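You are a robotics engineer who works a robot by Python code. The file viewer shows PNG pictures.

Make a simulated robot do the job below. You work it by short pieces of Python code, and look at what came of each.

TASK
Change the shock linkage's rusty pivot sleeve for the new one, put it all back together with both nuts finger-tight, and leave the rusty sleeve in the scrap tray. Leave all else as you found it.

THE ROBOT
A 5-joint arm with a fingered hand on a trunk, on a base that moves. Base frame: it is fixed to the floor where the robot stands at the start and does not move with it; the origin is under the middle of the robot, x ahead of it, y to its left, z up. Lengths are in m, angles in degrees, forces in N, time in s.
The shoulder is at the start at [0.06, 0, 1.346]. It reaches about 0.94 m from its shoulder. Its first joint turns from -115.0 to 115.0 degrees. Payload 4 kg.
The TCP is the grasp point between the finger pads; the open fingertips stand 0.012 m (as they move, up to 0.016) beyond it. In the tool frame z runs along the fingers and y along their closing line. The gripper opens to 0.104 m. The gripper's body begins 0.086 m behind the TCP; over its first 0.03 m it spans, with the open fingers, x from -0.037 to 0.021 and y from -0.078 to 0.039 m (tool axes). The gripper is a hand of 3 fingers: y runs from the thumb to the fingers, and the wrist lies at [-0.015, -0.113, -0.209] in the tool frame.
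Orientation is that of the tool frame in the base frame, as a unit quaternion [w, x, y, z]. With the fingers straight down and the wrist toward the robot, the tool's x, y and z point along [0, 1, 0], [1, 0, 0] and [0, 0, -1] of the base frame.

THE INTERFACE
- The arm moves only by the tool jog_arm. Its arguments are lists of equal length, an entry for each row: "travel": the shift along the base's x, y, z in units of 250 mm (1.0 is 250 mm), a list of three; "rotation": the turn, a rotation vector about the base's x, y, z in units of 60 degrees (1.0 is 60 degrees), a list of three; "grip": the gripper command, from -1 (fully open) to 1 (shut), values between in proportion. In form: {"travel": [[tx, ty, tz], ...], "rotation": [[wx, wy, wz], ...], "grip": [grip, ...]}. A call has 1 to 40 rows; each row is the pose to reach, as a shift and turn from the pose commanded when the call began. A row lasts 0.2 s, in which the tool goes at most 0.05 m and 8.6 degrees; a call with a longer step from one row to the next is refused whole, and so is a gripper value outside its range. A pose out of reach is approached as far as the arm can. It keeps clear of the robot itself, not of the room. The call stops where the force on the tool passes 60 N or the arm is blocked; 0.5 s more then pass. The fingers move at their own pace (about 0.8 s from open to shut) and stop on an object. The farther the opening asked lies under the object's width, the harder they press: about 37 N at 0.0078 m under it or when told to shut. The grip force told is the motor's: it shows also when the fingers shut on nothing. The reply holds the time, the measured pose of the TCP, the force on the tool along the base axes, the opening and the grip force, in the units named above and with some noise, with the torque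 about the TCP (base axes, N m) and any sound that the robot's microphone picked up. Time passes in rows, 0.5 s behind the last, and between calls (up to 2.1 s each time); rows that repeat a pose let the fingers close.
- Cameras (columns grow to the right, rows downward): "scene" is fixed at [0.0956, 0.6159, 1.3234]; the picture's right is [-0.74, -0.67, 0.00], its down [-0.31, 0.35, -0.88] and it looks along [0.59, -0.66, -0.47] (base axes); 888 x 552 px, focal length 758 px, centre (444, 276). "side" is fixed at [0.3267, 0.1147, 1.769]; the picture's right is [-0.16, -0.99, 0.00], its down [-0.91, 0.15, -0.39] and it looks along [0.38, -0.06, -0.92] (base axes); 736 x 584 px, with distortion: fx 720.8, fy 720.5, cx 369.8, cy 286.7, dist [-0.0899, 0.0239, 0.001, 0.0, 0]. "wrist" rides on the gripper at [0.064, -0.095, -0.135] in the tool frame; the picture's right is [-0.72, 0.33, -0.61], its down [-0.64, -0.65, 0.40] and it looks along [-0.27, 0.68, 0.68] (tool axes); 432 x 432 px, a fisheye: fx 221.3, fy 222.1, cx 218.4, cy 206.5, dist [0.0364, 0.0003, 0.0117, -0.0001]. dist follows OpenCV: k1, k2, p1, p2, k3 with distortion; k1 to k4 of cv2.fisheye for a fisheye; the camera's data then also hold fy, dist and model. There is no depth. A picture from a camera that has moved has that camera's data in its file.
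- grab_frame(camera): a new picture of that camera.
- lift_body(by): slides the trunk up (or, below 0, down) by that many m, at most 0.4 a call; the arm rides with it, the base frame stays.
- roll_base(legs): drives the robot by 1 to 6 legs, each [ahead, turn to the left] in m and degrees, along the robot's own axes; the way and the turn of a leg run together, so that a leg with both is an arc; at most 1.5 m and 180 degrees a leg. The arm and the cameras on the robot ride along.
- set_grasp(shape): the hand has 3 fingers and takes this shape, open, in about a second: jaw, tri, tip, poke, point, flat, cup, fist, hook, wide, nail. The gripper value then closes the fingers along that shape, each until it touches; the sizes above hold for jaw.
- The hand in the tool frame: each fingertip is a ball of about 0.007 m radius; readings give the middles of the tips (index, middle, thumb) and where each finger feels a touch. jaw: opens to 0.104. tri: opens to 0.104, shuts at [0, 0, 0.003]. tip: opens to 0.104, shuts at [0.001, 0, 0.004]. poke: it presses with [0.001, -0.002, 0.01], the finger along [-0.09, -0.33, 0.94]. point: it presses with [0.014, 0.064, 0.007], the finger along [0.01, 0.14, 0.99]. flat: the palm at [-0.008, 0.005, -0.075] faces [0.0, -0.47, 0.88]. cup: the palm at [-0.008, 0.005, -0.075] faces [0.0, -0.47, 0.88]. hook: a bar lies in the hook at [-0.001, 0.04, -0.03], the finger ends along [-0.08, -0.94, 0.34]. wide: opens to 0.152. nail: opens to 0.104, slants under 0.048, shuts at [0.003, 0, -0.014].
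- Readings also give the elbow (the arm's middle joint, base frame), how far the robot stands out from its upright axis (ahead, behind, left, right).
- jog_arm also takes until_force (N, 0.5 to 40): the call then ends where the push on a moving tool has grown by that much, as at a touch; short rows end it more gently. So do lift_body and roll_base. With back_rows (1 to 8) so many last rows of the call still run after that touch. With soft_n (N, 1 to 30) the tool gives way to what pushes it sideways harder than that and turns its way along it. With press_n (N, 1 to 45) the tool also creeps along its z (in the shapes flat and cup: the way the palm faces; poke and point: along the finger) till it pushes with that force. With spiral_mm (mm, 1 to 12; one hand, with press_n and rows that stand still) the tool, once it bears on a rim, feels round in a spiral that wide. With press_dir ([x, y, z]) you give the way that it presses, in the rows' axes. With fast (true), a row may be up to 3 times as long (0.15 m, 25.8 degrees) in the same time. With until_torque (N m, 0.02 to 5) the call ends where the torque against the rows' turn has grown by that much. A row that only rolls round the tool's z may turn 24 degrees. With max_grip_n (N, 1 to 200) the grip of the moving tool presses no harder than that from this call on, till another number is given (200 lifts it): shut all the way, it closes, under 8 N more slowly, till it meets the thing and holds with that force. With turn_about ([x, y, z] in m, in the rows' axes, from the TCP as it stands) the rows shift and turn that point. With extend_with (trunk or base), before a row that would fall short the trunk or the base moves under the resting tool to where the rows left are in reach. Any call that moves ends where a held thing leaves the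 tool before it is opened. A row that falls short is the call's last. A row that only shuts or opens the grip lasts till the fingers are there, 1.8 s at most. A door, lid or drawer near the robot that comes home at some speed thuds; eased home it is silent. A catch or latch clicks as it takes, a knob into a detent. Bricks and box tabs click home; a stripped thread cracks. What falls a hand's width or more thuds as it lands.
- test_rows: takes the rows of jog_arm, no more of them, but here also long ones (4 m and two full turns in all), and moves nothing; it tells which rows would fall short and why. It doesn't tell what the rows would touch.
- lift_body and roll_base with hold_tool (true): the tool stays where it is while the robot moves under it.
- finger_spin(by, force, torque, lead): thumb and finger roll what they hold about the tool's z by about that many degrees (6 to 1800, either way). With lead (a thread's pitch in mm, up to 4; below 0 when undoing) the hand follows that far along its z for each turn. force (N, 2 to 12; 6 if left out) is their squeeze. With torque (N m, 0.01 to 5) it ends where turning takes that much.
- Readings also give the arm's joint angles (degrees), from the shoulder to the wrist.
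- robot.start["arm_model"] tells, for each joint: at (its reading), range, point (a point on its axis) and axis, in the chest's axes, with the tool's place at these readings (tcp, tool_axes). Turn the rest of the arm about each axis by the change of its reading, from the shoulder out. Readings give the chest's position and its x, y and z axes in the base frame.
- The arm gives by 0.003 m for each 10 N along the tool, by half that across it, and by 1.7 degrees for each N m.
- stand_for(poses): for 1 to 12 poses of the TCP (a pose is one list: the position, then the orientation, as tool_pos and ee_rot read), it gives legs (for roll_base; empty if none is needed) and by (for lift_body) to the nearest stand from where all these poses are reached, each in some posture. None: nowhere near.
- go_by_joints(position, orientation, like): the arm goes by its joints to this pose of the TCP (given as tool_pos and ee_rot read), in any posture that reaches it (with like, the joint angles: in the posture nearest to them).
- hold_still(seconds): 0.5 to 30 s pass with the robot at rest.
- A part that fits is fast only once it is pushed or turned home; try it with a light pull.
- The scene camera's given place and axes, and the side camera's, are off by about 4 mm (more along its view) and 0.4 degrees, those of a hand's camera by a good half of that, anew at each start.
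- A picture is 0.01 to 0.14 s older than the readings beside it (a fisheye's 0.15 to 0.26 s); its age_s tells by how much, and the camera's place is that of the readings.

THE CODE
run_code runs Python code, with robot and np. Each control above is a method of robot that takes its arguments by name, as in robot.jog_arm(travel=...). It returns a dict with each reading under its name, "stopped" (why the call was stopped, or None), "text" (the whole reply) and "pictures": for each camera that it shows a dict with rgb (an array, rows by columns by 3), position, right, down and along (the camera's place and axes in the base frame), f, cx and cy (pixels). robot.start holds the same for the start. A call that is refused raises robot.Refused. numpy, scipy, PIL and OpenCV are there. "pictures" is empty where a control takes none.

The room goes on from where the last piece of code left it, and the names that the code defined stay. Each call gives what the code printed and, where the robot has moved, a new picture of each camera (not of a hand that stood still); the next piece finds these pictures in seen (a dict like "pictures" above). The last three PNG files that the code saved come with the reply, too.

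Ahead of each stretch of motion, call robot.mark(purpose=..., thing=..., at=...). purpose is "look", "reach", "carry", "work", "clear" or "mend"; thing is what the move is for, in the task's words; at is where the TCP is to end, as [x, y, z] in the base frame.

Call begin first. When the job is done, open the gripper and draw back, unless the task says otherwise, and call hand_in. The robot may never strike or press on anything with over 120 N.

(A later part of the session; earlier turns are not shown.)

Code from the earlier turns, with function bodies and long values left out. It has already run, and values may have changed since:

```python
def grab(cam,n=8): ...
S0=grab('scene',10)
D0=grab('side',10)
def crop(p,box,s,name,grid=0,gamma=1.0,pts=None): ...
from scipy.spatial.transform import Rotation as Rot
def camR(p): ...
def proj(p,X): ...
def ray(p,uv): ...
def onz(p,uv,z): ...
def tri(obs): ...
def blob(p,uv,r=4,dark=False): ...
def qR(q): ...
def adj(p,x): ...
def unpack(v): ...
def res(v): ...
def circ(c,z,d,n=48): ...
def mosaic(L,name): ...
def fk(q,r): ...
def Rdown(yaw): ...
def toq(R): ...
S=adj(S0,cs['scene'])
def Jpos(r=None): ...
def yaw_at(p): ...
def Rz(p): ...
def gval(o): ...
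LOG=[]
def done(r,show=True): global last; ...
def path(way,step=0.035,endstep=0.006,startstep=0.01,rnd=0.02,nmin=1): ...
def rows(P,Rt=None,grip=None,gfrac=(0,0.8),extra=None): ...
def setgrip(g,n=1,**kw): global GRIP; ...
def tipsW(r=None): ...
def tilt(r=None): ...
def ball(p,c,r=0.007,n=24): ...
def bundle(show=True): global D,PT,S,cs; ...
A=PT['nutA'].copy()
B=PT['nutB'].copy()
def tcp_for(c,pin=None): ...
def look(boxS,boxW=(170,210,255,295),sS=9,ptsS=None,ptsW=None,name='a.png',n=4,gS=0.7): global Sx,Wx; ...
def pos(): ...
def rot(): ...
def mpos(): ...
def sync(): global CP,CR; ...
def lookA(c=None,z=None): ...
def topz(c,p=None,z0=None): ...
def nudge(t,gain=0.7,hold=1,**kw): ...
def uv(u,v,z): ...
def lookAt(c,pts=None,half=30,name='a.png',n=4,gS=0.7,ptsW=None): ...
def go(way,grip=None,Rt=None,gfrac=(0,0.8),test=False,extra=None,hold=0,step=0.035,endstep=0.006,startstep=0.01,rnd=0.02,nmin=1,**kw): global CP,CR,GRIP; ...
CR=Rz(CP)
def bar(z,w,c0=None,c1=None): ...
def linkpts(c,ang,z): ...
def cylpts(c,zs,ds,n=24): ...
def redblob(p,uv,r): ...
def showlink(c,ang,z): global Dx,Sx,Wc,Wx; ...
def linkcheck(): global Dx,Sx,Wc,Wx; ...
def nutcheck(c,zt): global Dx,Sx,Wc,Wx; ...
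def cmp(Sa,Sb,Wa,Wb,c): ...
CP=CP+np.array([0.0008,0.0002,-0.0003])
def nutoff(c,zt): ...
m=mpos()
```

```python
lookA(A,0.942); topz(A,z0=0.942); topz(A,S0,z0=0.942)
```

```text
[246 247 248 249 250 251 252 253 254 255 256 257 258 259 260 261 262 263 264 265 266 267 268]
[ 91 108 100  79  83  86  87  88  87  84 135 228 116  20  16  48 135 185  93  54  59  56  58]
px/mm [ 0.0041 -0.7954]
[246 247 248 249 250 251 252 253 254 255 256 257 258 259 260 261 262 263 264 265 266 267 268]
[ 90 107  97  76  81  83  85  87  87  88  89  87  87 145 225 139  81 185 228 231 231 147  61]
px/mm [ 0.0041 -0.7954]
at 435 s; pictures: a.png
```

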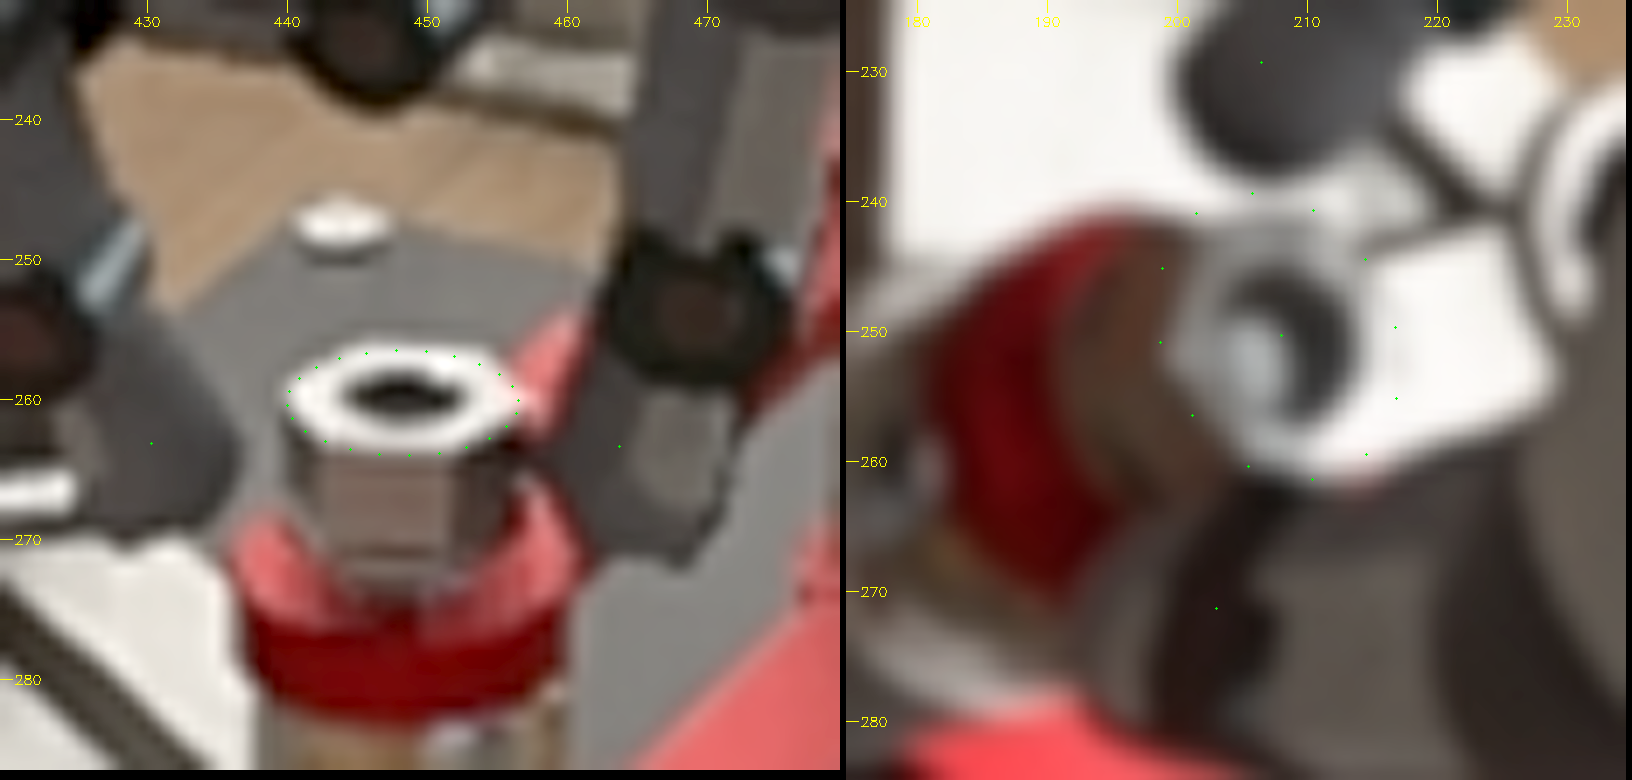

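```python
GRIP=gval(0.023)
go([[0.6002,0.0484,0.9413]],step=0.003,hold=2)
if mpos()[2]>0.9398:
    done(robot.finger_spin(by=360,force=5))
Sx=grab('scene',4); topz(A,Sx,z0=0.942)
```

```text
time_s: 435.4 | tool_pos: [0.5989, 0.0503, 0.9412] | ee_rot: [-0.002, 0.571, 0.821, 0.001] | ft_force: [0.0, -0.3, 0.7] | mean force: [-0.36, 0.31, 0.06] | ft_torque: [0.0, -0.01, 0.02] | opening: 0.0233 | grasp_force: 0.0 | fingertips: [[-0.0002, 0.0189, 0.0046], [-0.0082, -0.0036, -0.0477], [-0.0003, -0.019, 0.0032]] | joints allow a turn about the tool's z of: [0.0, 0.0]
   cmd [0.6002 0.0484 0.9413] err mm [-1.3  1.9 -0.1] tilt [0.04 0.25 0.45]
time_s: 446.3 | tool_pos: [0.599, 0.0504, 0.9412] | ee_rot: [-0.002, 0.571, 0.821, 0.001] | ft_force: [-0.8, -0.7, 0.0] | mean force: [-0.33, -0.05, 0.89] | ft_torque: [0.01, 0.0, -0.01] | opening: 0.0232 | grasp_force: 0.1 | fingertips: [[-0.0002, 0.0189, 0.0046], [-0.008, -0.0033, -0.0474], [-0.0002, -0.0208, 0.0032]] | fingers rolled: 166.0 | strokes: 4 | stopped: it turns too hard, or the strokes slip, at about 0.04 N m
[246 247 248 249 250 251 252 253 254 255 256 257 258 259 260 261 262 263 264 265 266 267 268]
[ 91 109 100  78  83  85  87  89  88  87  90 162 230 111  18  17  58 136 129  74  64  66  63]
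px/mm [ 0.0041 -0.7954]
at 446 s; pictures: scene, wrist, side
```

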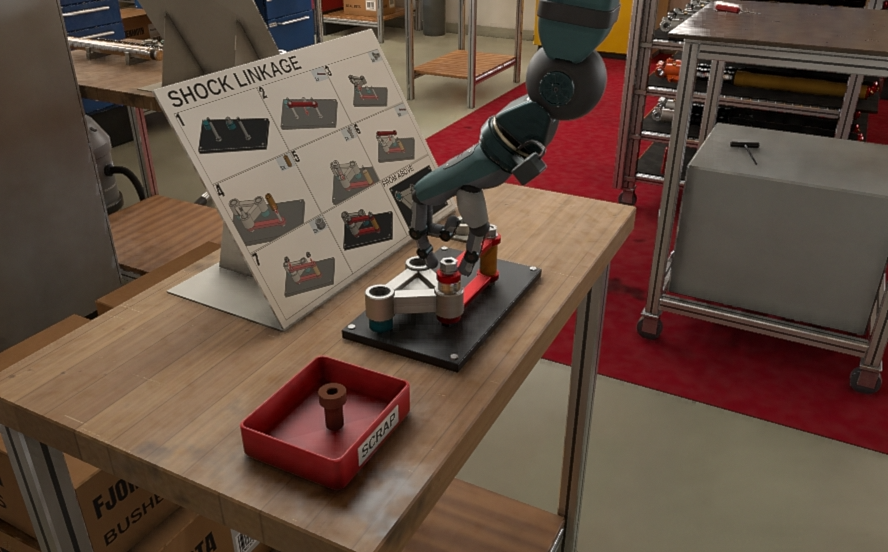

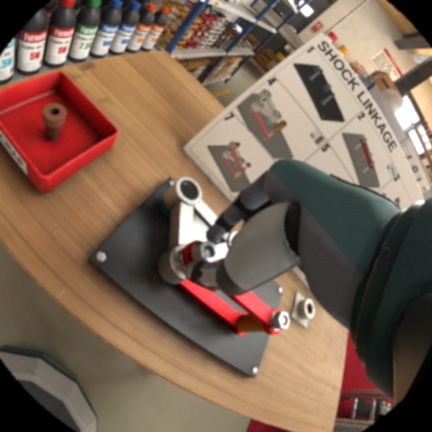

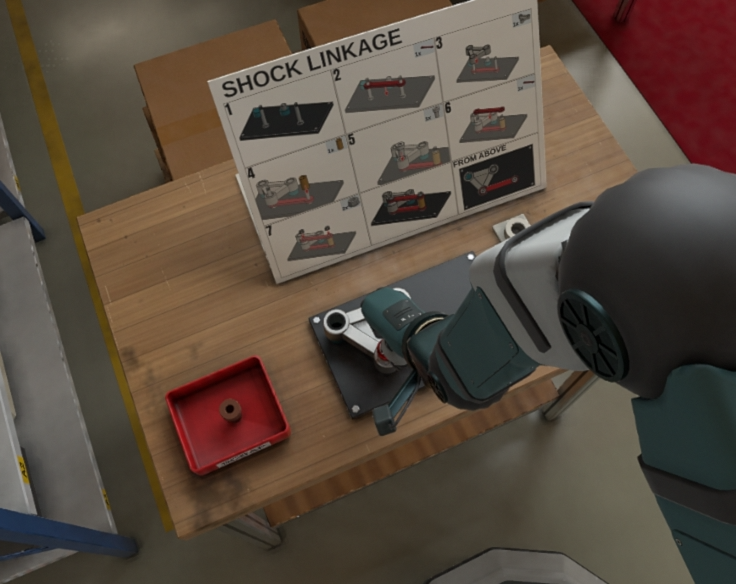

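```python
GRIP=gval(0.023)
go([[0.6002,0.0472,0.9410]],step=0.003,hold=2)
if mpos()[2]>0.9398:
    done(robot.finger_spin(by=400,force=6))
Sx=grab('scene',4); topz(A,Sx,z0=0.942)
```

```text
time_s: 447.0 | tool_pos: [0.5975, 0.0481, 0.9418] | ee_rot: [-0.001, 0.571, 0.821, 0.0] | ft_force: [0.8, 0.2, 0.1] | mean force: [0.15, 0.05, -0.4] | ft_torque: [0.02, 0.02, 0.02] | opening: 0.0232 | grasp_force: 0.0 | fingertips: [[-0.0002, 0.0189, 0.0046], [-0.0083, -0.0037, -0.0467], [0.0, -0.0188, 0.0022]] | joints allow a turn about the tool's z of: [0.0, 0.0]
   cmd [0.6002 0.0472 0.941 ] err mm [-2.7  0.9  0.8] tilt [0.07 0.09 0.27]
time_s: 473.7 | tool_pos: [0.5973, 0.0482, 0.9418] | ee_rot: [-0.001, 0.571, 0.821, 0.0] | ft_force: [0.2, 0.3, -0.2] | mean force: [-0.15, -0.32, 0.68] | ft_torque: [0.01, 0.02, -0.02] | opening: 0.0221 | grasp_force: 0.0 | fingertips: [[0.0071, 0.0173, 0.0039], [-0.0093, -0.0017, -0.048], [-0.0057, -0.017, 0.0034]] | fingers rolled: 400.0 | strokes: 12
[246 247 248 249 250 251 252 253 254 255 256 257 258 259 260 261 262 263 264 265 266 267 268]
[ 92 111 102  78  82  85  87  89  89  92  92  90 100 177 215  92  64 178 218 198 135  77  71]
px/mm [ 0.0041 -0.7954]
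at 474 s; pictures: scene, wrist, side
```

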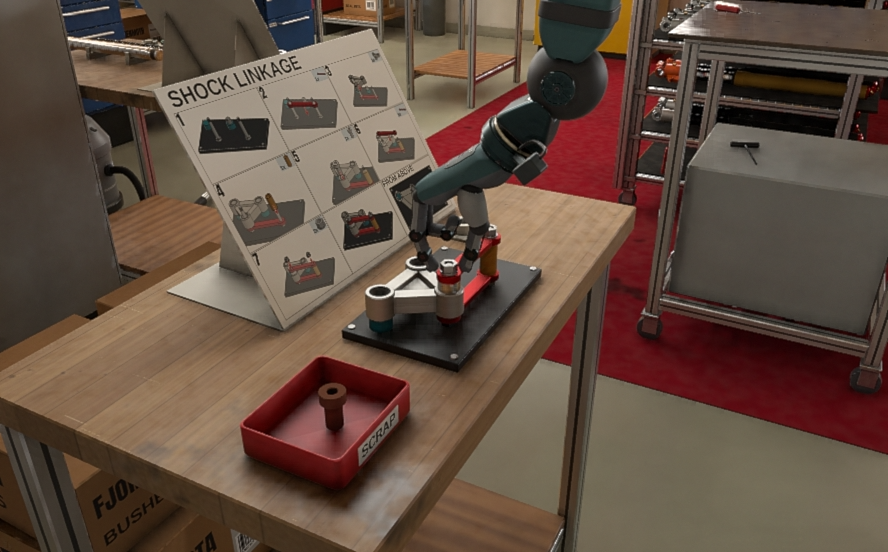

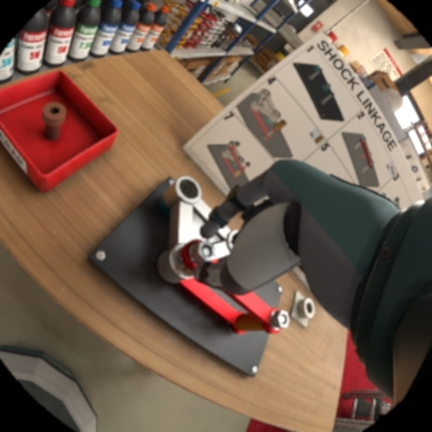

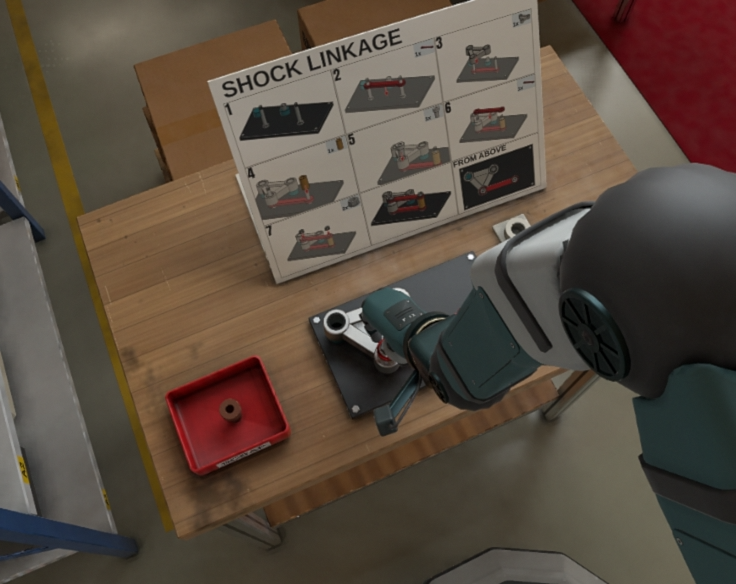

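```python
GRIP=gval(0.023)
go([[0.6006,0.0474,0.9402]],step=0.003,hold=2)
m=mpos()
if 0.9396<m[2]<0.9413:
    done(robot.finger_spin(by=240,force=6))
Sx=grab('scene',4); topz(A,Sx,z0=0.942)
```

```text
time_s: 474.4 | tool_pos: [0.5995, 0.0485, 0.9399] | ee_rot: [-0.001, 0.571, 0.821, 0.0] | ft_force: [0.4, -0.3, 0.4] | mean force: [0.17, 0.2, -0.07] | ft_torque: [0.02, -0.02, 0.0] | opening: 0.023 | grasp_force: 0.0 | fingertips: [[0.0002, 0.019, 0.004], [-0.0093, -0.0037, -0.0465], [0.0007, -0.0193, 0.0031]] | joints allow a turn about the tool's z of: [0.0, 0.0]
   cmd [0.6006 0.0474 0.9402] err mm [-1.1  1.1 -0.3] tilt [0.07 0.09 0.23]
time_s: 481.4 | tool_pos: [0.5999, 0.049, 0.9402] | ee_rot: [-0.002, 0.571, 0.821, 0.001] | ft_force: [0.0, -0.1, 0.2] | mean force: [0.78, -0.09, 1.52] | ft_torque: [-0.02, -0.01, -0.02] | opening: 0.0203 | grasp_force: 0.0 | fingertips: [[0.0004, 0.0152, 0.0028], [-0.0074, -0.003, -0.0471], [0.0004, -0.0183, 0.0031]] | fingers rolled: 90.0 | strokes: 2 | stopped: it turns too hard, or the strokes slip, at about 0.06 N m
[246 247 248 249 250 251 252 253 254 255 256 257 258 259 260 261 262 263 264 265 266 267 268]
[ 92 109 100  77  82  88  90  91  91  92  93  93  96 164 230 105  60 169 206 202 199 103  53]
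px/mm [ 0.0041 -0.7954]
at 481 s; pictures: scene, wrist, side
```

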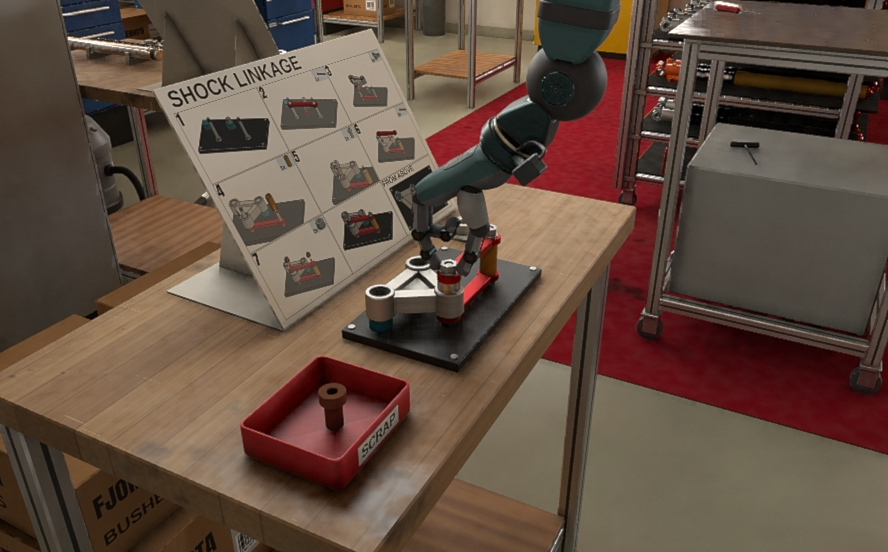

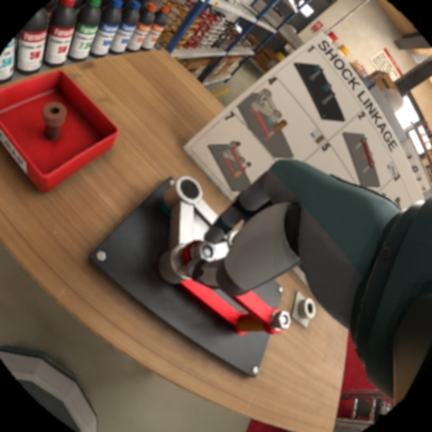

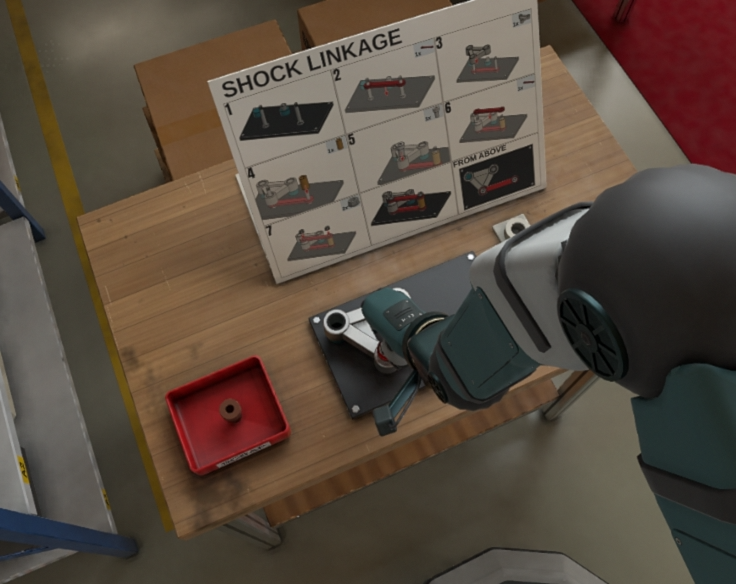

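```python
Sa=grab('scene',6); Wa=grab('wrist',4)
done(robot.finger_spin(by=90,force=10))
Sb=grab('scene',6); Wb=grab('wrist',4)
topz(A,Sb,z0=0.942); topz(A,S0,z0=0.942)
cmp(Sa,Sb,Wa,Wb,A)
```

```text
time_s: 490.4 | tool_pos: [0.5996, 0.0487, 0.9411] | ee_rot: [-0.002, 0.571, 0.821, 0.001] | ft_force: [0.4, 0.4, -0.4] | mean force: [0.33, -0.03, 0.27] | ft_torque: [-0.03, -0.02, 0.02] | opening: 0.0156 | grasp_force: 0.1 | fingertips: [[0.0047, 0.0163, 0.0044], [-0.0079, -0.0044, -0.0485], [-0.0048, -0.0171, 0.0038]] | fingers rolled: 88.0 | strokes: 3
[246 247 248 249 250 251 252 253 254 255 256 257 258 259 260 261 262 263 264 265 266 267 268]
[ 92 107  98  78  84  89  90  91  91  92  93  95  90 129 213 130  71 168 210 213 201 110  50]
px/mm [ 0.0041 -0.7954]
[246 247 248 249 250 251 252 253 254 255 256 257 258 259 260 261 262 263 264 265 266 267 268]
[ 90 107  97  76  81  83  85  87  87  88  89  87  87 145 225 139  81 185 228 231 231 147  61]
px/mm [ 0.0041 -0.7954]
at 490 s; pictures: scene, wrist, side, a.png
```

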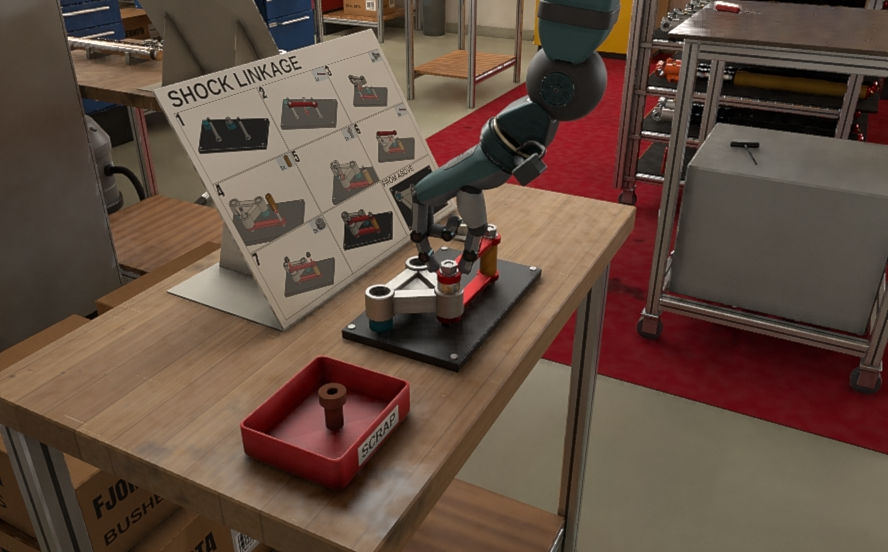

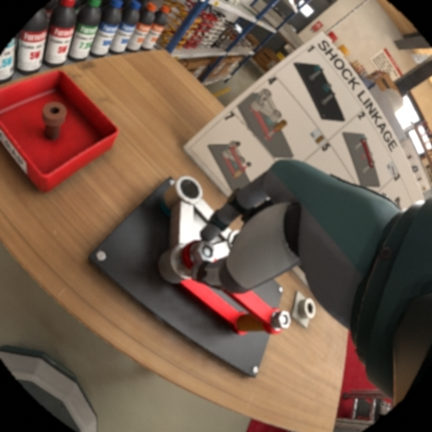

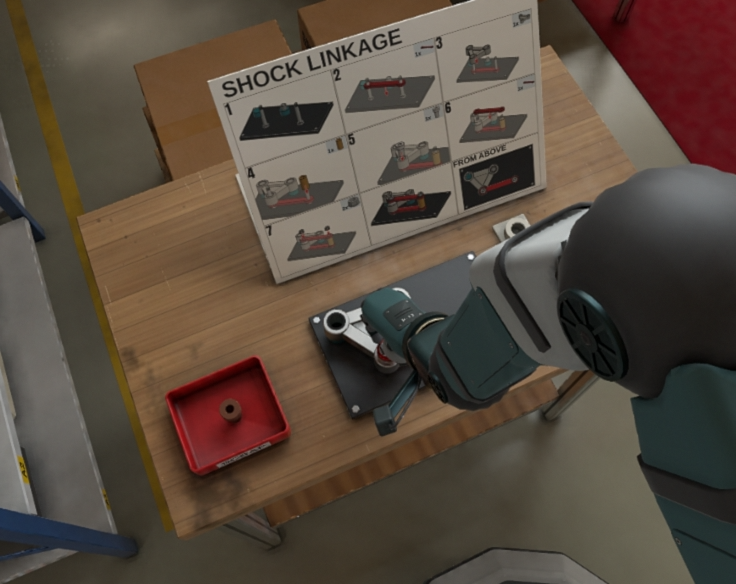

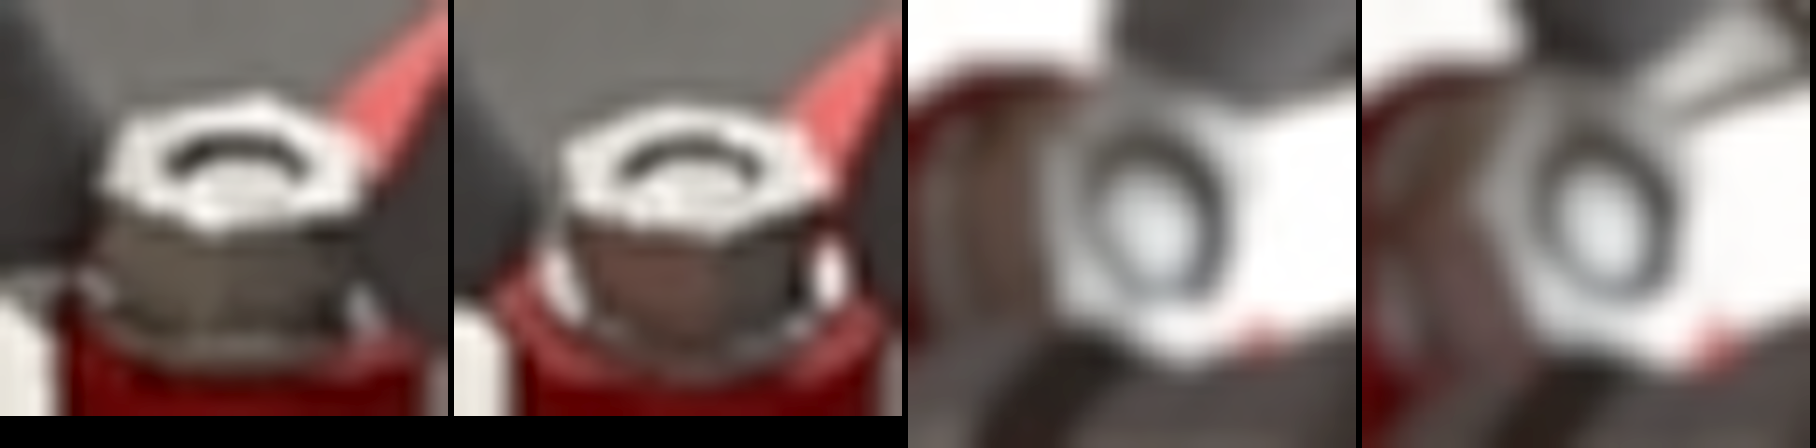

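```python
Sa,Wa=Sb,Wb
done(robot.finger_spin(by=90,force=10))
Sb=grab('scene',6); Wb=grab('wrist',4)
topz(A,Sb,z0=0.942)
u,v=proj(S,A)[0]; u=int(u); v=int(v)
mosaic([crop(p,(u-14,v-10,u+14,v+16),16,None,gamma=0.8) for p in (S0,Sa,Sb)],'b.png')
cmp(Sa,Sb,Wa,Wb,A)
```

```text
time_s: 497.3 | tool_pos: [0.5997, 0.0488, 0.9412] | ee_rot: [-0.002, 0.571, 0.821, 0.001] | ft_force: [0.8, 0.4, 0.7] | mean force: [-1.99, 2.74, 1.51] | ft_torque: [0.04, 0.01, -0.03] | opening: 0.0175 | grasp_force: 0.0 | fingertips: [[0.0009, 0.0146, 0.0036], [-0.0091, -0.0027, -0.0487], [0.0022, -0.0161, 0.0029]] | fingers rolled: 63.0 | strokes: 2 | stopped: it turns too hard, or the strokes slip, at about 0.27 N m
[246 247 248 249 250 251 252 253 254 255 256 257 258 259 260 261 262 263 264 265 266 267 268]
[ 91 110 102  78  82  85  87  88  88  92  93  95  90 129 214 147  79 168 203 204 191 123  60]
px/mm [ 0.0041 -0.7954]
at 497 s; pictures: scene, wrist, side, b.png, a.png
```

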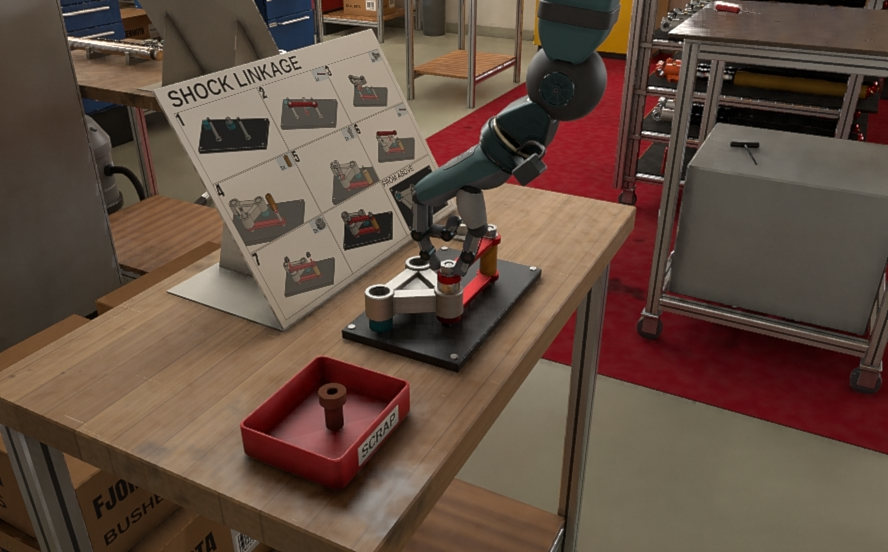

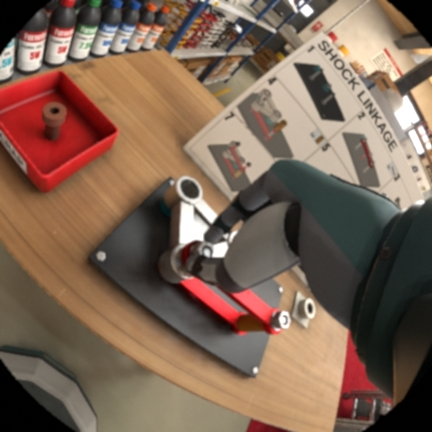

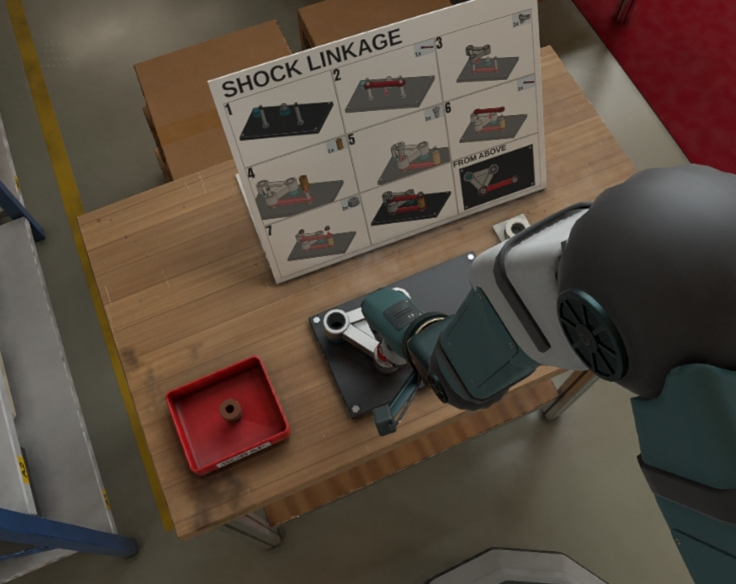

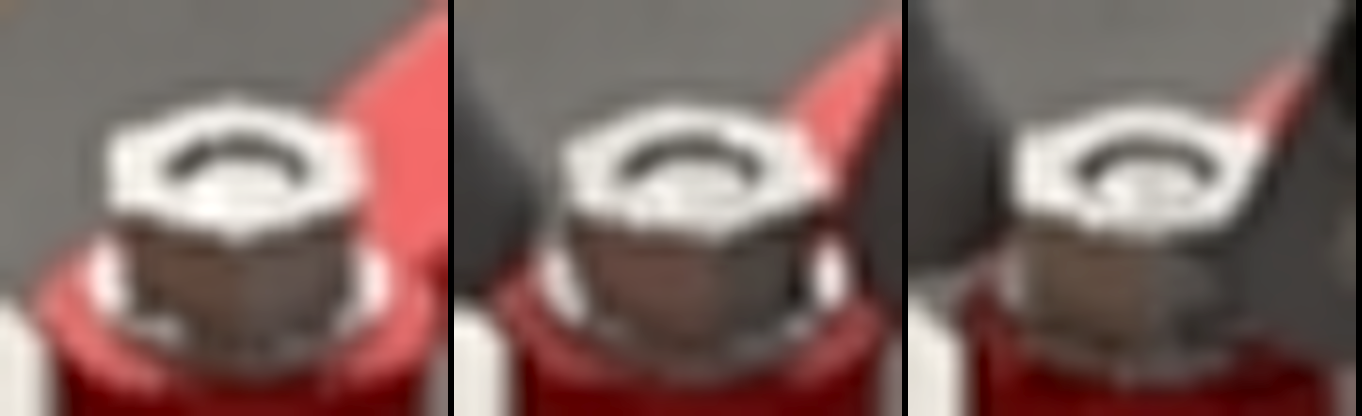

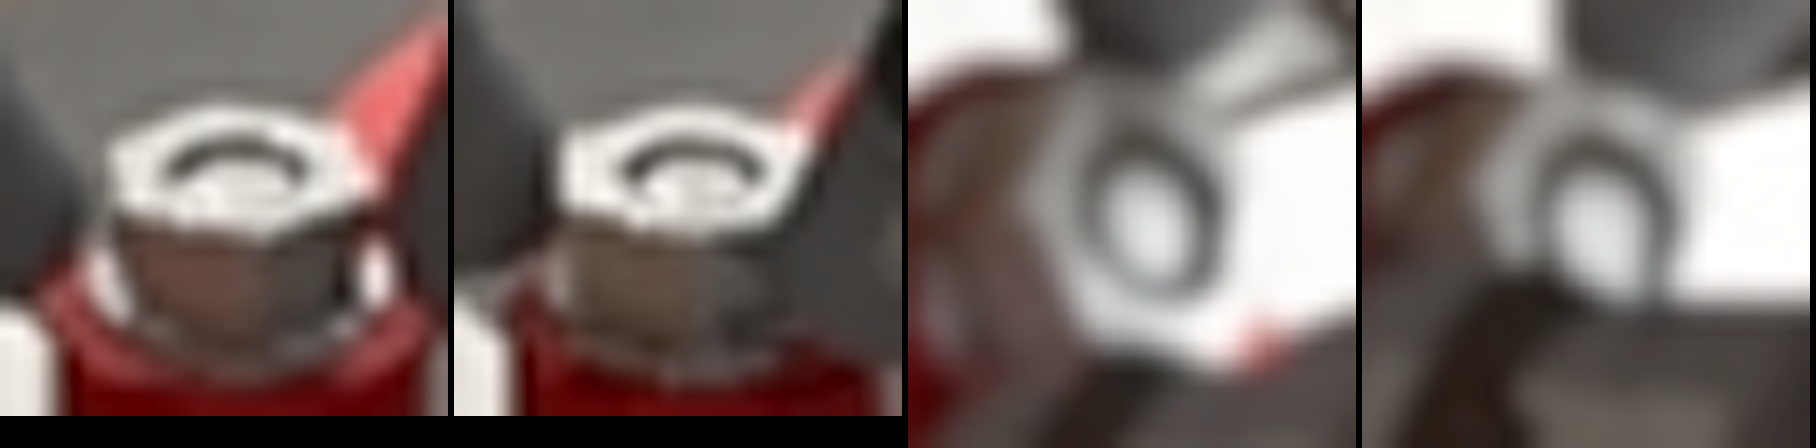

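```python
u,v=proj(S,B)[0]; u=int(u); v=int(v)
mosaic([crop(p,(u-14,v-10,u+14,v+16),20,None,gamma=0.8) for p in (S0,Sb)],'b.png')
topz(B,S0); topz(B,Sb)
for l in LOG[-16:]:
    print(l['time_s'], l['tool_pos'], l['stopped'], l.get('ft_torque'))
```

```text
[213 214 215 216 217 218 219 220 221 222 223 224 225 226 227 228 229 230 231 232 233 234 235]
[108 111 113 111 107 107 106 104 102 101 127 201 138  84 185 212 214 143  60  43  47  44  39]
px/mm [ 0.0243 -0.7404]
[213 214 215 216 217 218 219 220 221 222 223 224 225 226 227 228 229 230 231 232 233 234 235]
[109 112 114 113 109 109 108 107 104 107 124 177 151  92 173 197 206 159  71  43  46  43  38]
px/mm [ 0.0243 -0.7404]
403.7 [0.5629, 0.1468, 0.8636] None [0.01, -0.01, -0.01]
404.7 [0.5637, 0.1451, 0.8831] None [-0.04, 0.0, -0.04]
407.4 [0.5985, 0.0504, 0.9535] None [0.0, 0.04, 0.03]
409.1 [0.6008, 0.0497, 0.948] stopped in row 6: the force on the tool changed by as much as was asked; the commanded pose now lies on the row's line, as far along as the tool got [-0.02, 0.01, -0.03]
410.4 [0.6006, 0.05, 0.9481] None [0.02, -0.01, 0.03]
411.4 [0.5973, 0.0496, 0.9445] None [0.0, -0.01, -0.02]
412.1 [0.5995, 0.0491, 0.942] None [0.02, -0.03, -0.01]
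434.6 [0.5991, 0.0492, 0.9418] None [-0.01, 0.02, 0.01]
435.4 [0.5989, 0.0503, 0.9412] None [0.0, -0.01, 0.02]
446.3 [0.599, 0.0504, 0.9412] it turns too hard, or the strokes slip, at about 0.04 N m [0.01, 0.0, -0.01]
447.0 [0.5975, 0.0481, 0.9418] None [0.02, 0.02, 0.02]
473.7 [0.5973, 0.0482, 0.9418] None [0.01, 0.02, -0.02]
474.4 [0.5995, 0.0485, 0.9399] None [0.02, -0.02, 0.0]
481.4 [0.5999, 0.049, 0.9402] it turns too hard, or the strokes slip, at about 0.06 N m [-0.02, -0.01, -0.02]
490.4 [0.5996, 0.0487, 0.9411] None [-0.03, -0.02, 0.02]
497.3 [0.5997, 0.0488, 0.9412] it turns too hard, or the strokes slip, at about 0.27 N m [0.04, 0.01, -0.03]
at 497 s; pictures: b.png
```

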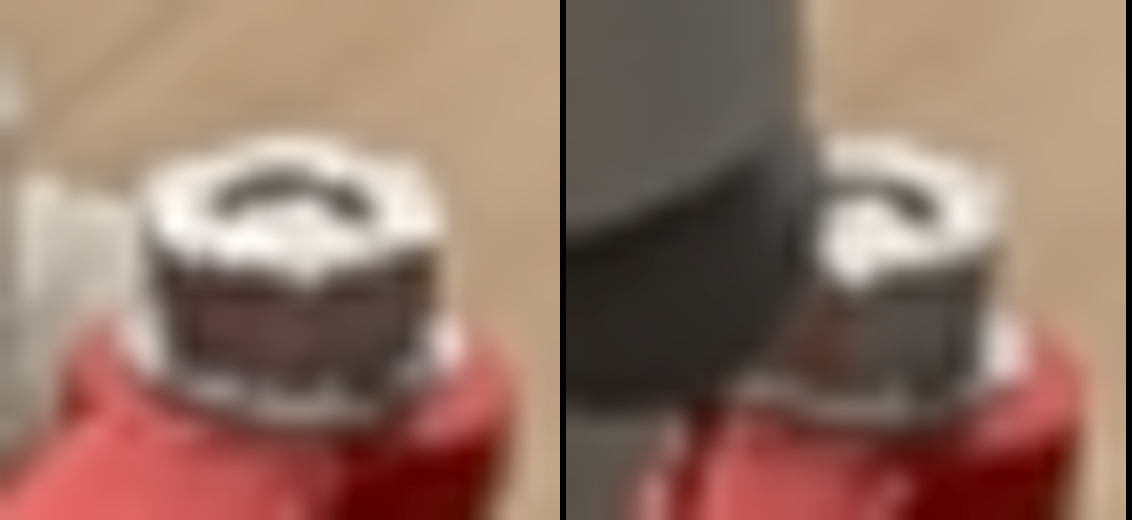

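```python
robot.mark(purpose='clear',thing='left nut and linkage',at=[0.50,0.02,1.05])
GRIP=gval(0.028)
P=path([[CP[0],CP[1],0.99],[0.50,0.02,1.05]],0.035,0.01,0.002,0.025,1)
a=rows(P,None,None,(0,0.8),None)
a['grip']=[gval(0.028) if p[2]<0.975 else -1.0 for p in P]
print(np.round(P,4)); print(a['grip']); print(robot.test_rows(**a)['text'])
```

```text
[[0.6006 0.0474 0.9463]
 [0.6006 0.0474 0.9596]
 [0.5987 0.0469 0.98  ]
 [0.5821 0.0424 1.0009]
 [0.5585 0.0359 1.0151]
 [0.5385 0.0305 1.0271]
 [0.522  0.026  1.0369]
 [0.5092 0.0225 1.0445]
 [0.5    0.02   1.05  ]]
[0.46153846153846145, 0.46153846153846145, -1.0, -1.0, -1.0, -1.0, -1.0, -1.0, -1.0]
every row is in reach
fingertips at the last pose, as now bent (base frame): [[0.513, 0.028, 1.046], [0.5, 0.012, 1.098], [0.484, 0.018, 1.047]]
at 497 s; pictures: scene, wrist, side
```

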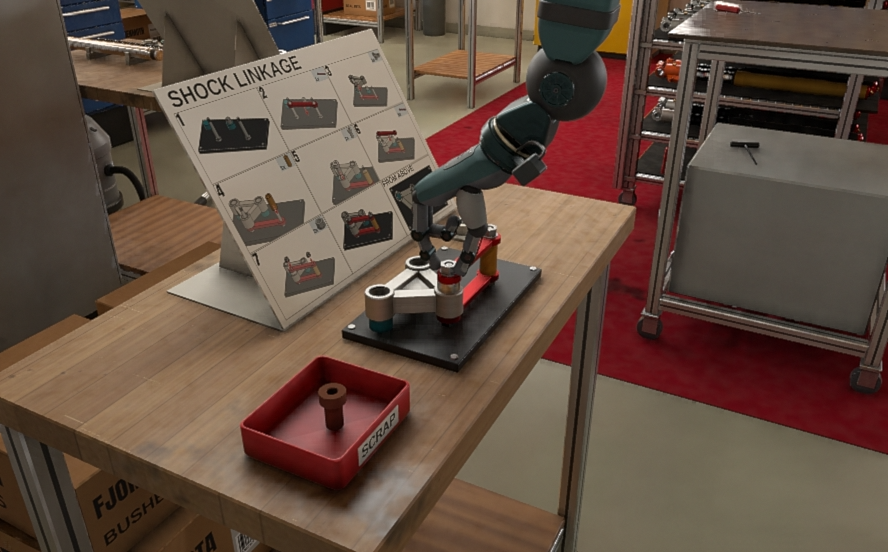

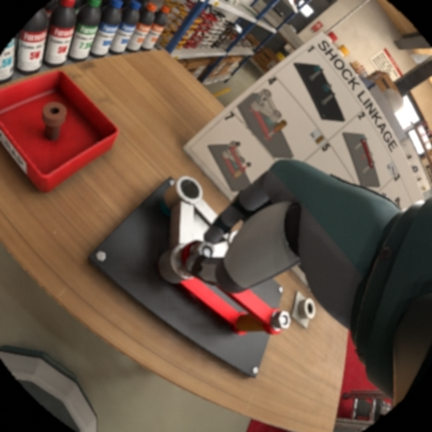

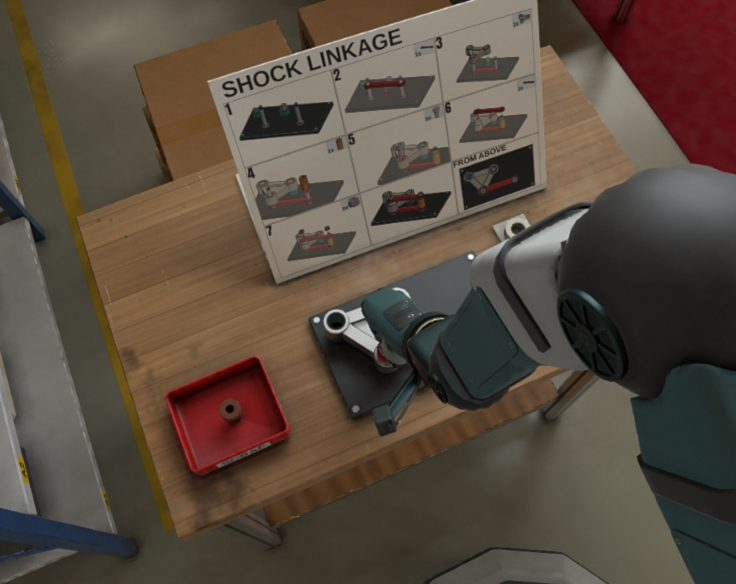

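```python
a={k:[v] for k,v in dict(travel=[0,0,0.002],rotation=[0,0,0],grip=gval(0.028)).items()} | {} if False else a
b=dict(travel=[[0,0,0.002]]+a['travel'],rotation=[[0,0,0]]+a['rotation'],grip=[gval(0.028)]+a['grip'])
r=done(robot.jog_arm(**b)); GRIP=-1.0
CP=P[-1].copy(); CR=Rot.from_rotvec(np.radians(np.array(b['rotation'][-1])*60))*CR
```

```text
time_s: 500.2 | tool_pos: [0.499, 0.0204, 1.0505] | ee_rot: [0.0, 0.563, 0.827, 0.003] | ft_force: [-0.6, 0.6, 0.0] | ft_torque: [0.01, -0.05, -0.03] | opening: 0.0976 | grasp_force: 0.1 | fingertips: [[-0.0007, 0.0571, 0.0028], [-0.0091, -0.0027, -0.0487], [-0.0001, -0.0598, 0.0023]] | joints allow a turn about the tool's z of: [0.0, 0.0]
at 500 s; pictures: scene, wrist, side
```

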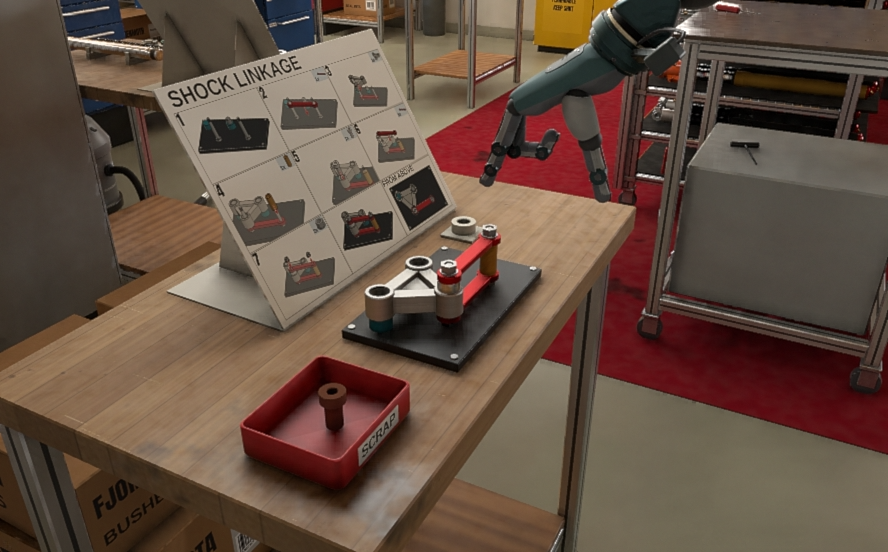

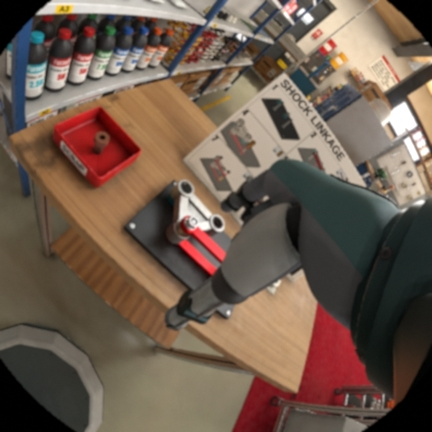

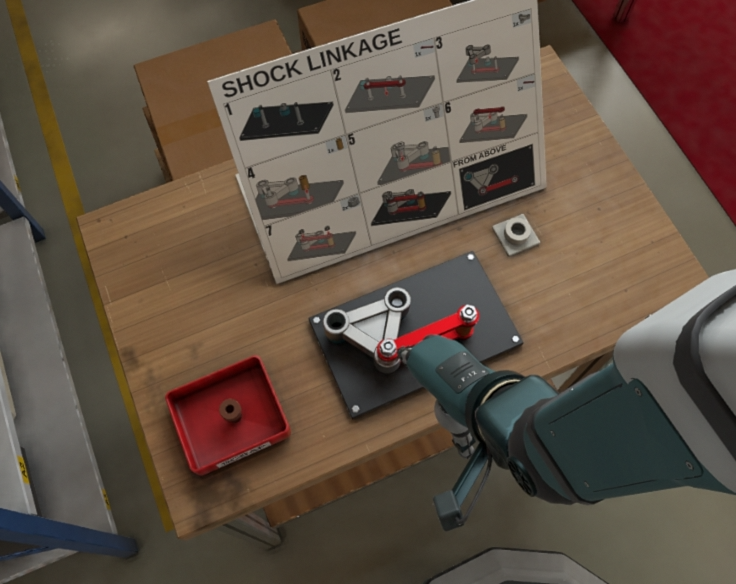

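```python
Sf=grab('scene',6); Df=grab('side',6)
mosaic([crop(p,(335,185,550,375),4,None,gamma=0.8) for p in (S0,Sf)],'a.png')
mosaic([crop(p,(425,215,510,330),9,None,gamma=0.8) for p in (S0,Sf)],'b.png')
mosaic([crop(p,(150,190,560,490),2,None,gamma=0.8) for p in (D0,Df)],'c.png')
topz(A,S0); topz(A,Sf); topz(B,S0); topz(B,Sf)
```

```text
[249 250 251 252 253 254 255 256 257 258 259 260 261 262 263 264 265 266 267 268 269 270 271]
[ 76  81  83  85  87  87  88  89  87  87 145 225 139  81 185 228 231 231 147  61  46  47  48]
px/mm [ 0.0041 -0.7954]
[249 250 251 252 253 254 255 256 257 258 259 260 261 262 263 264 265 266 267 268 269 270 271]
[ 79  83  85  87  88  89  93  93  93  91 138 218 153  85 183 228 231 232 148  60  45  46  45]
px/mm [ 0.0041 -0.7954]
[213 214 215 216 217 218 219 220 221 222 223 224 225 226 227 228 229 230 231 232 233 234 235]
[108 111 113 111 107 107 106 104 102 101 127 201 138  84 185 212 214 143  60  43  47  44  39]
px/mm [ 0.0243 -0.7404]
[213 214 215 216 217 218 219 220 221 222 223 224 225 226 227 228 229 230 231 232 233 234 235]
[108 110 112 110 107 106 106 104 102 102 120 177 143  88 182 209 211 157  69  44  47  44  37]
px/mm [ 0.0243 -0.7404]
at 503 s; pictures: a.png, b.png, c.png
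```

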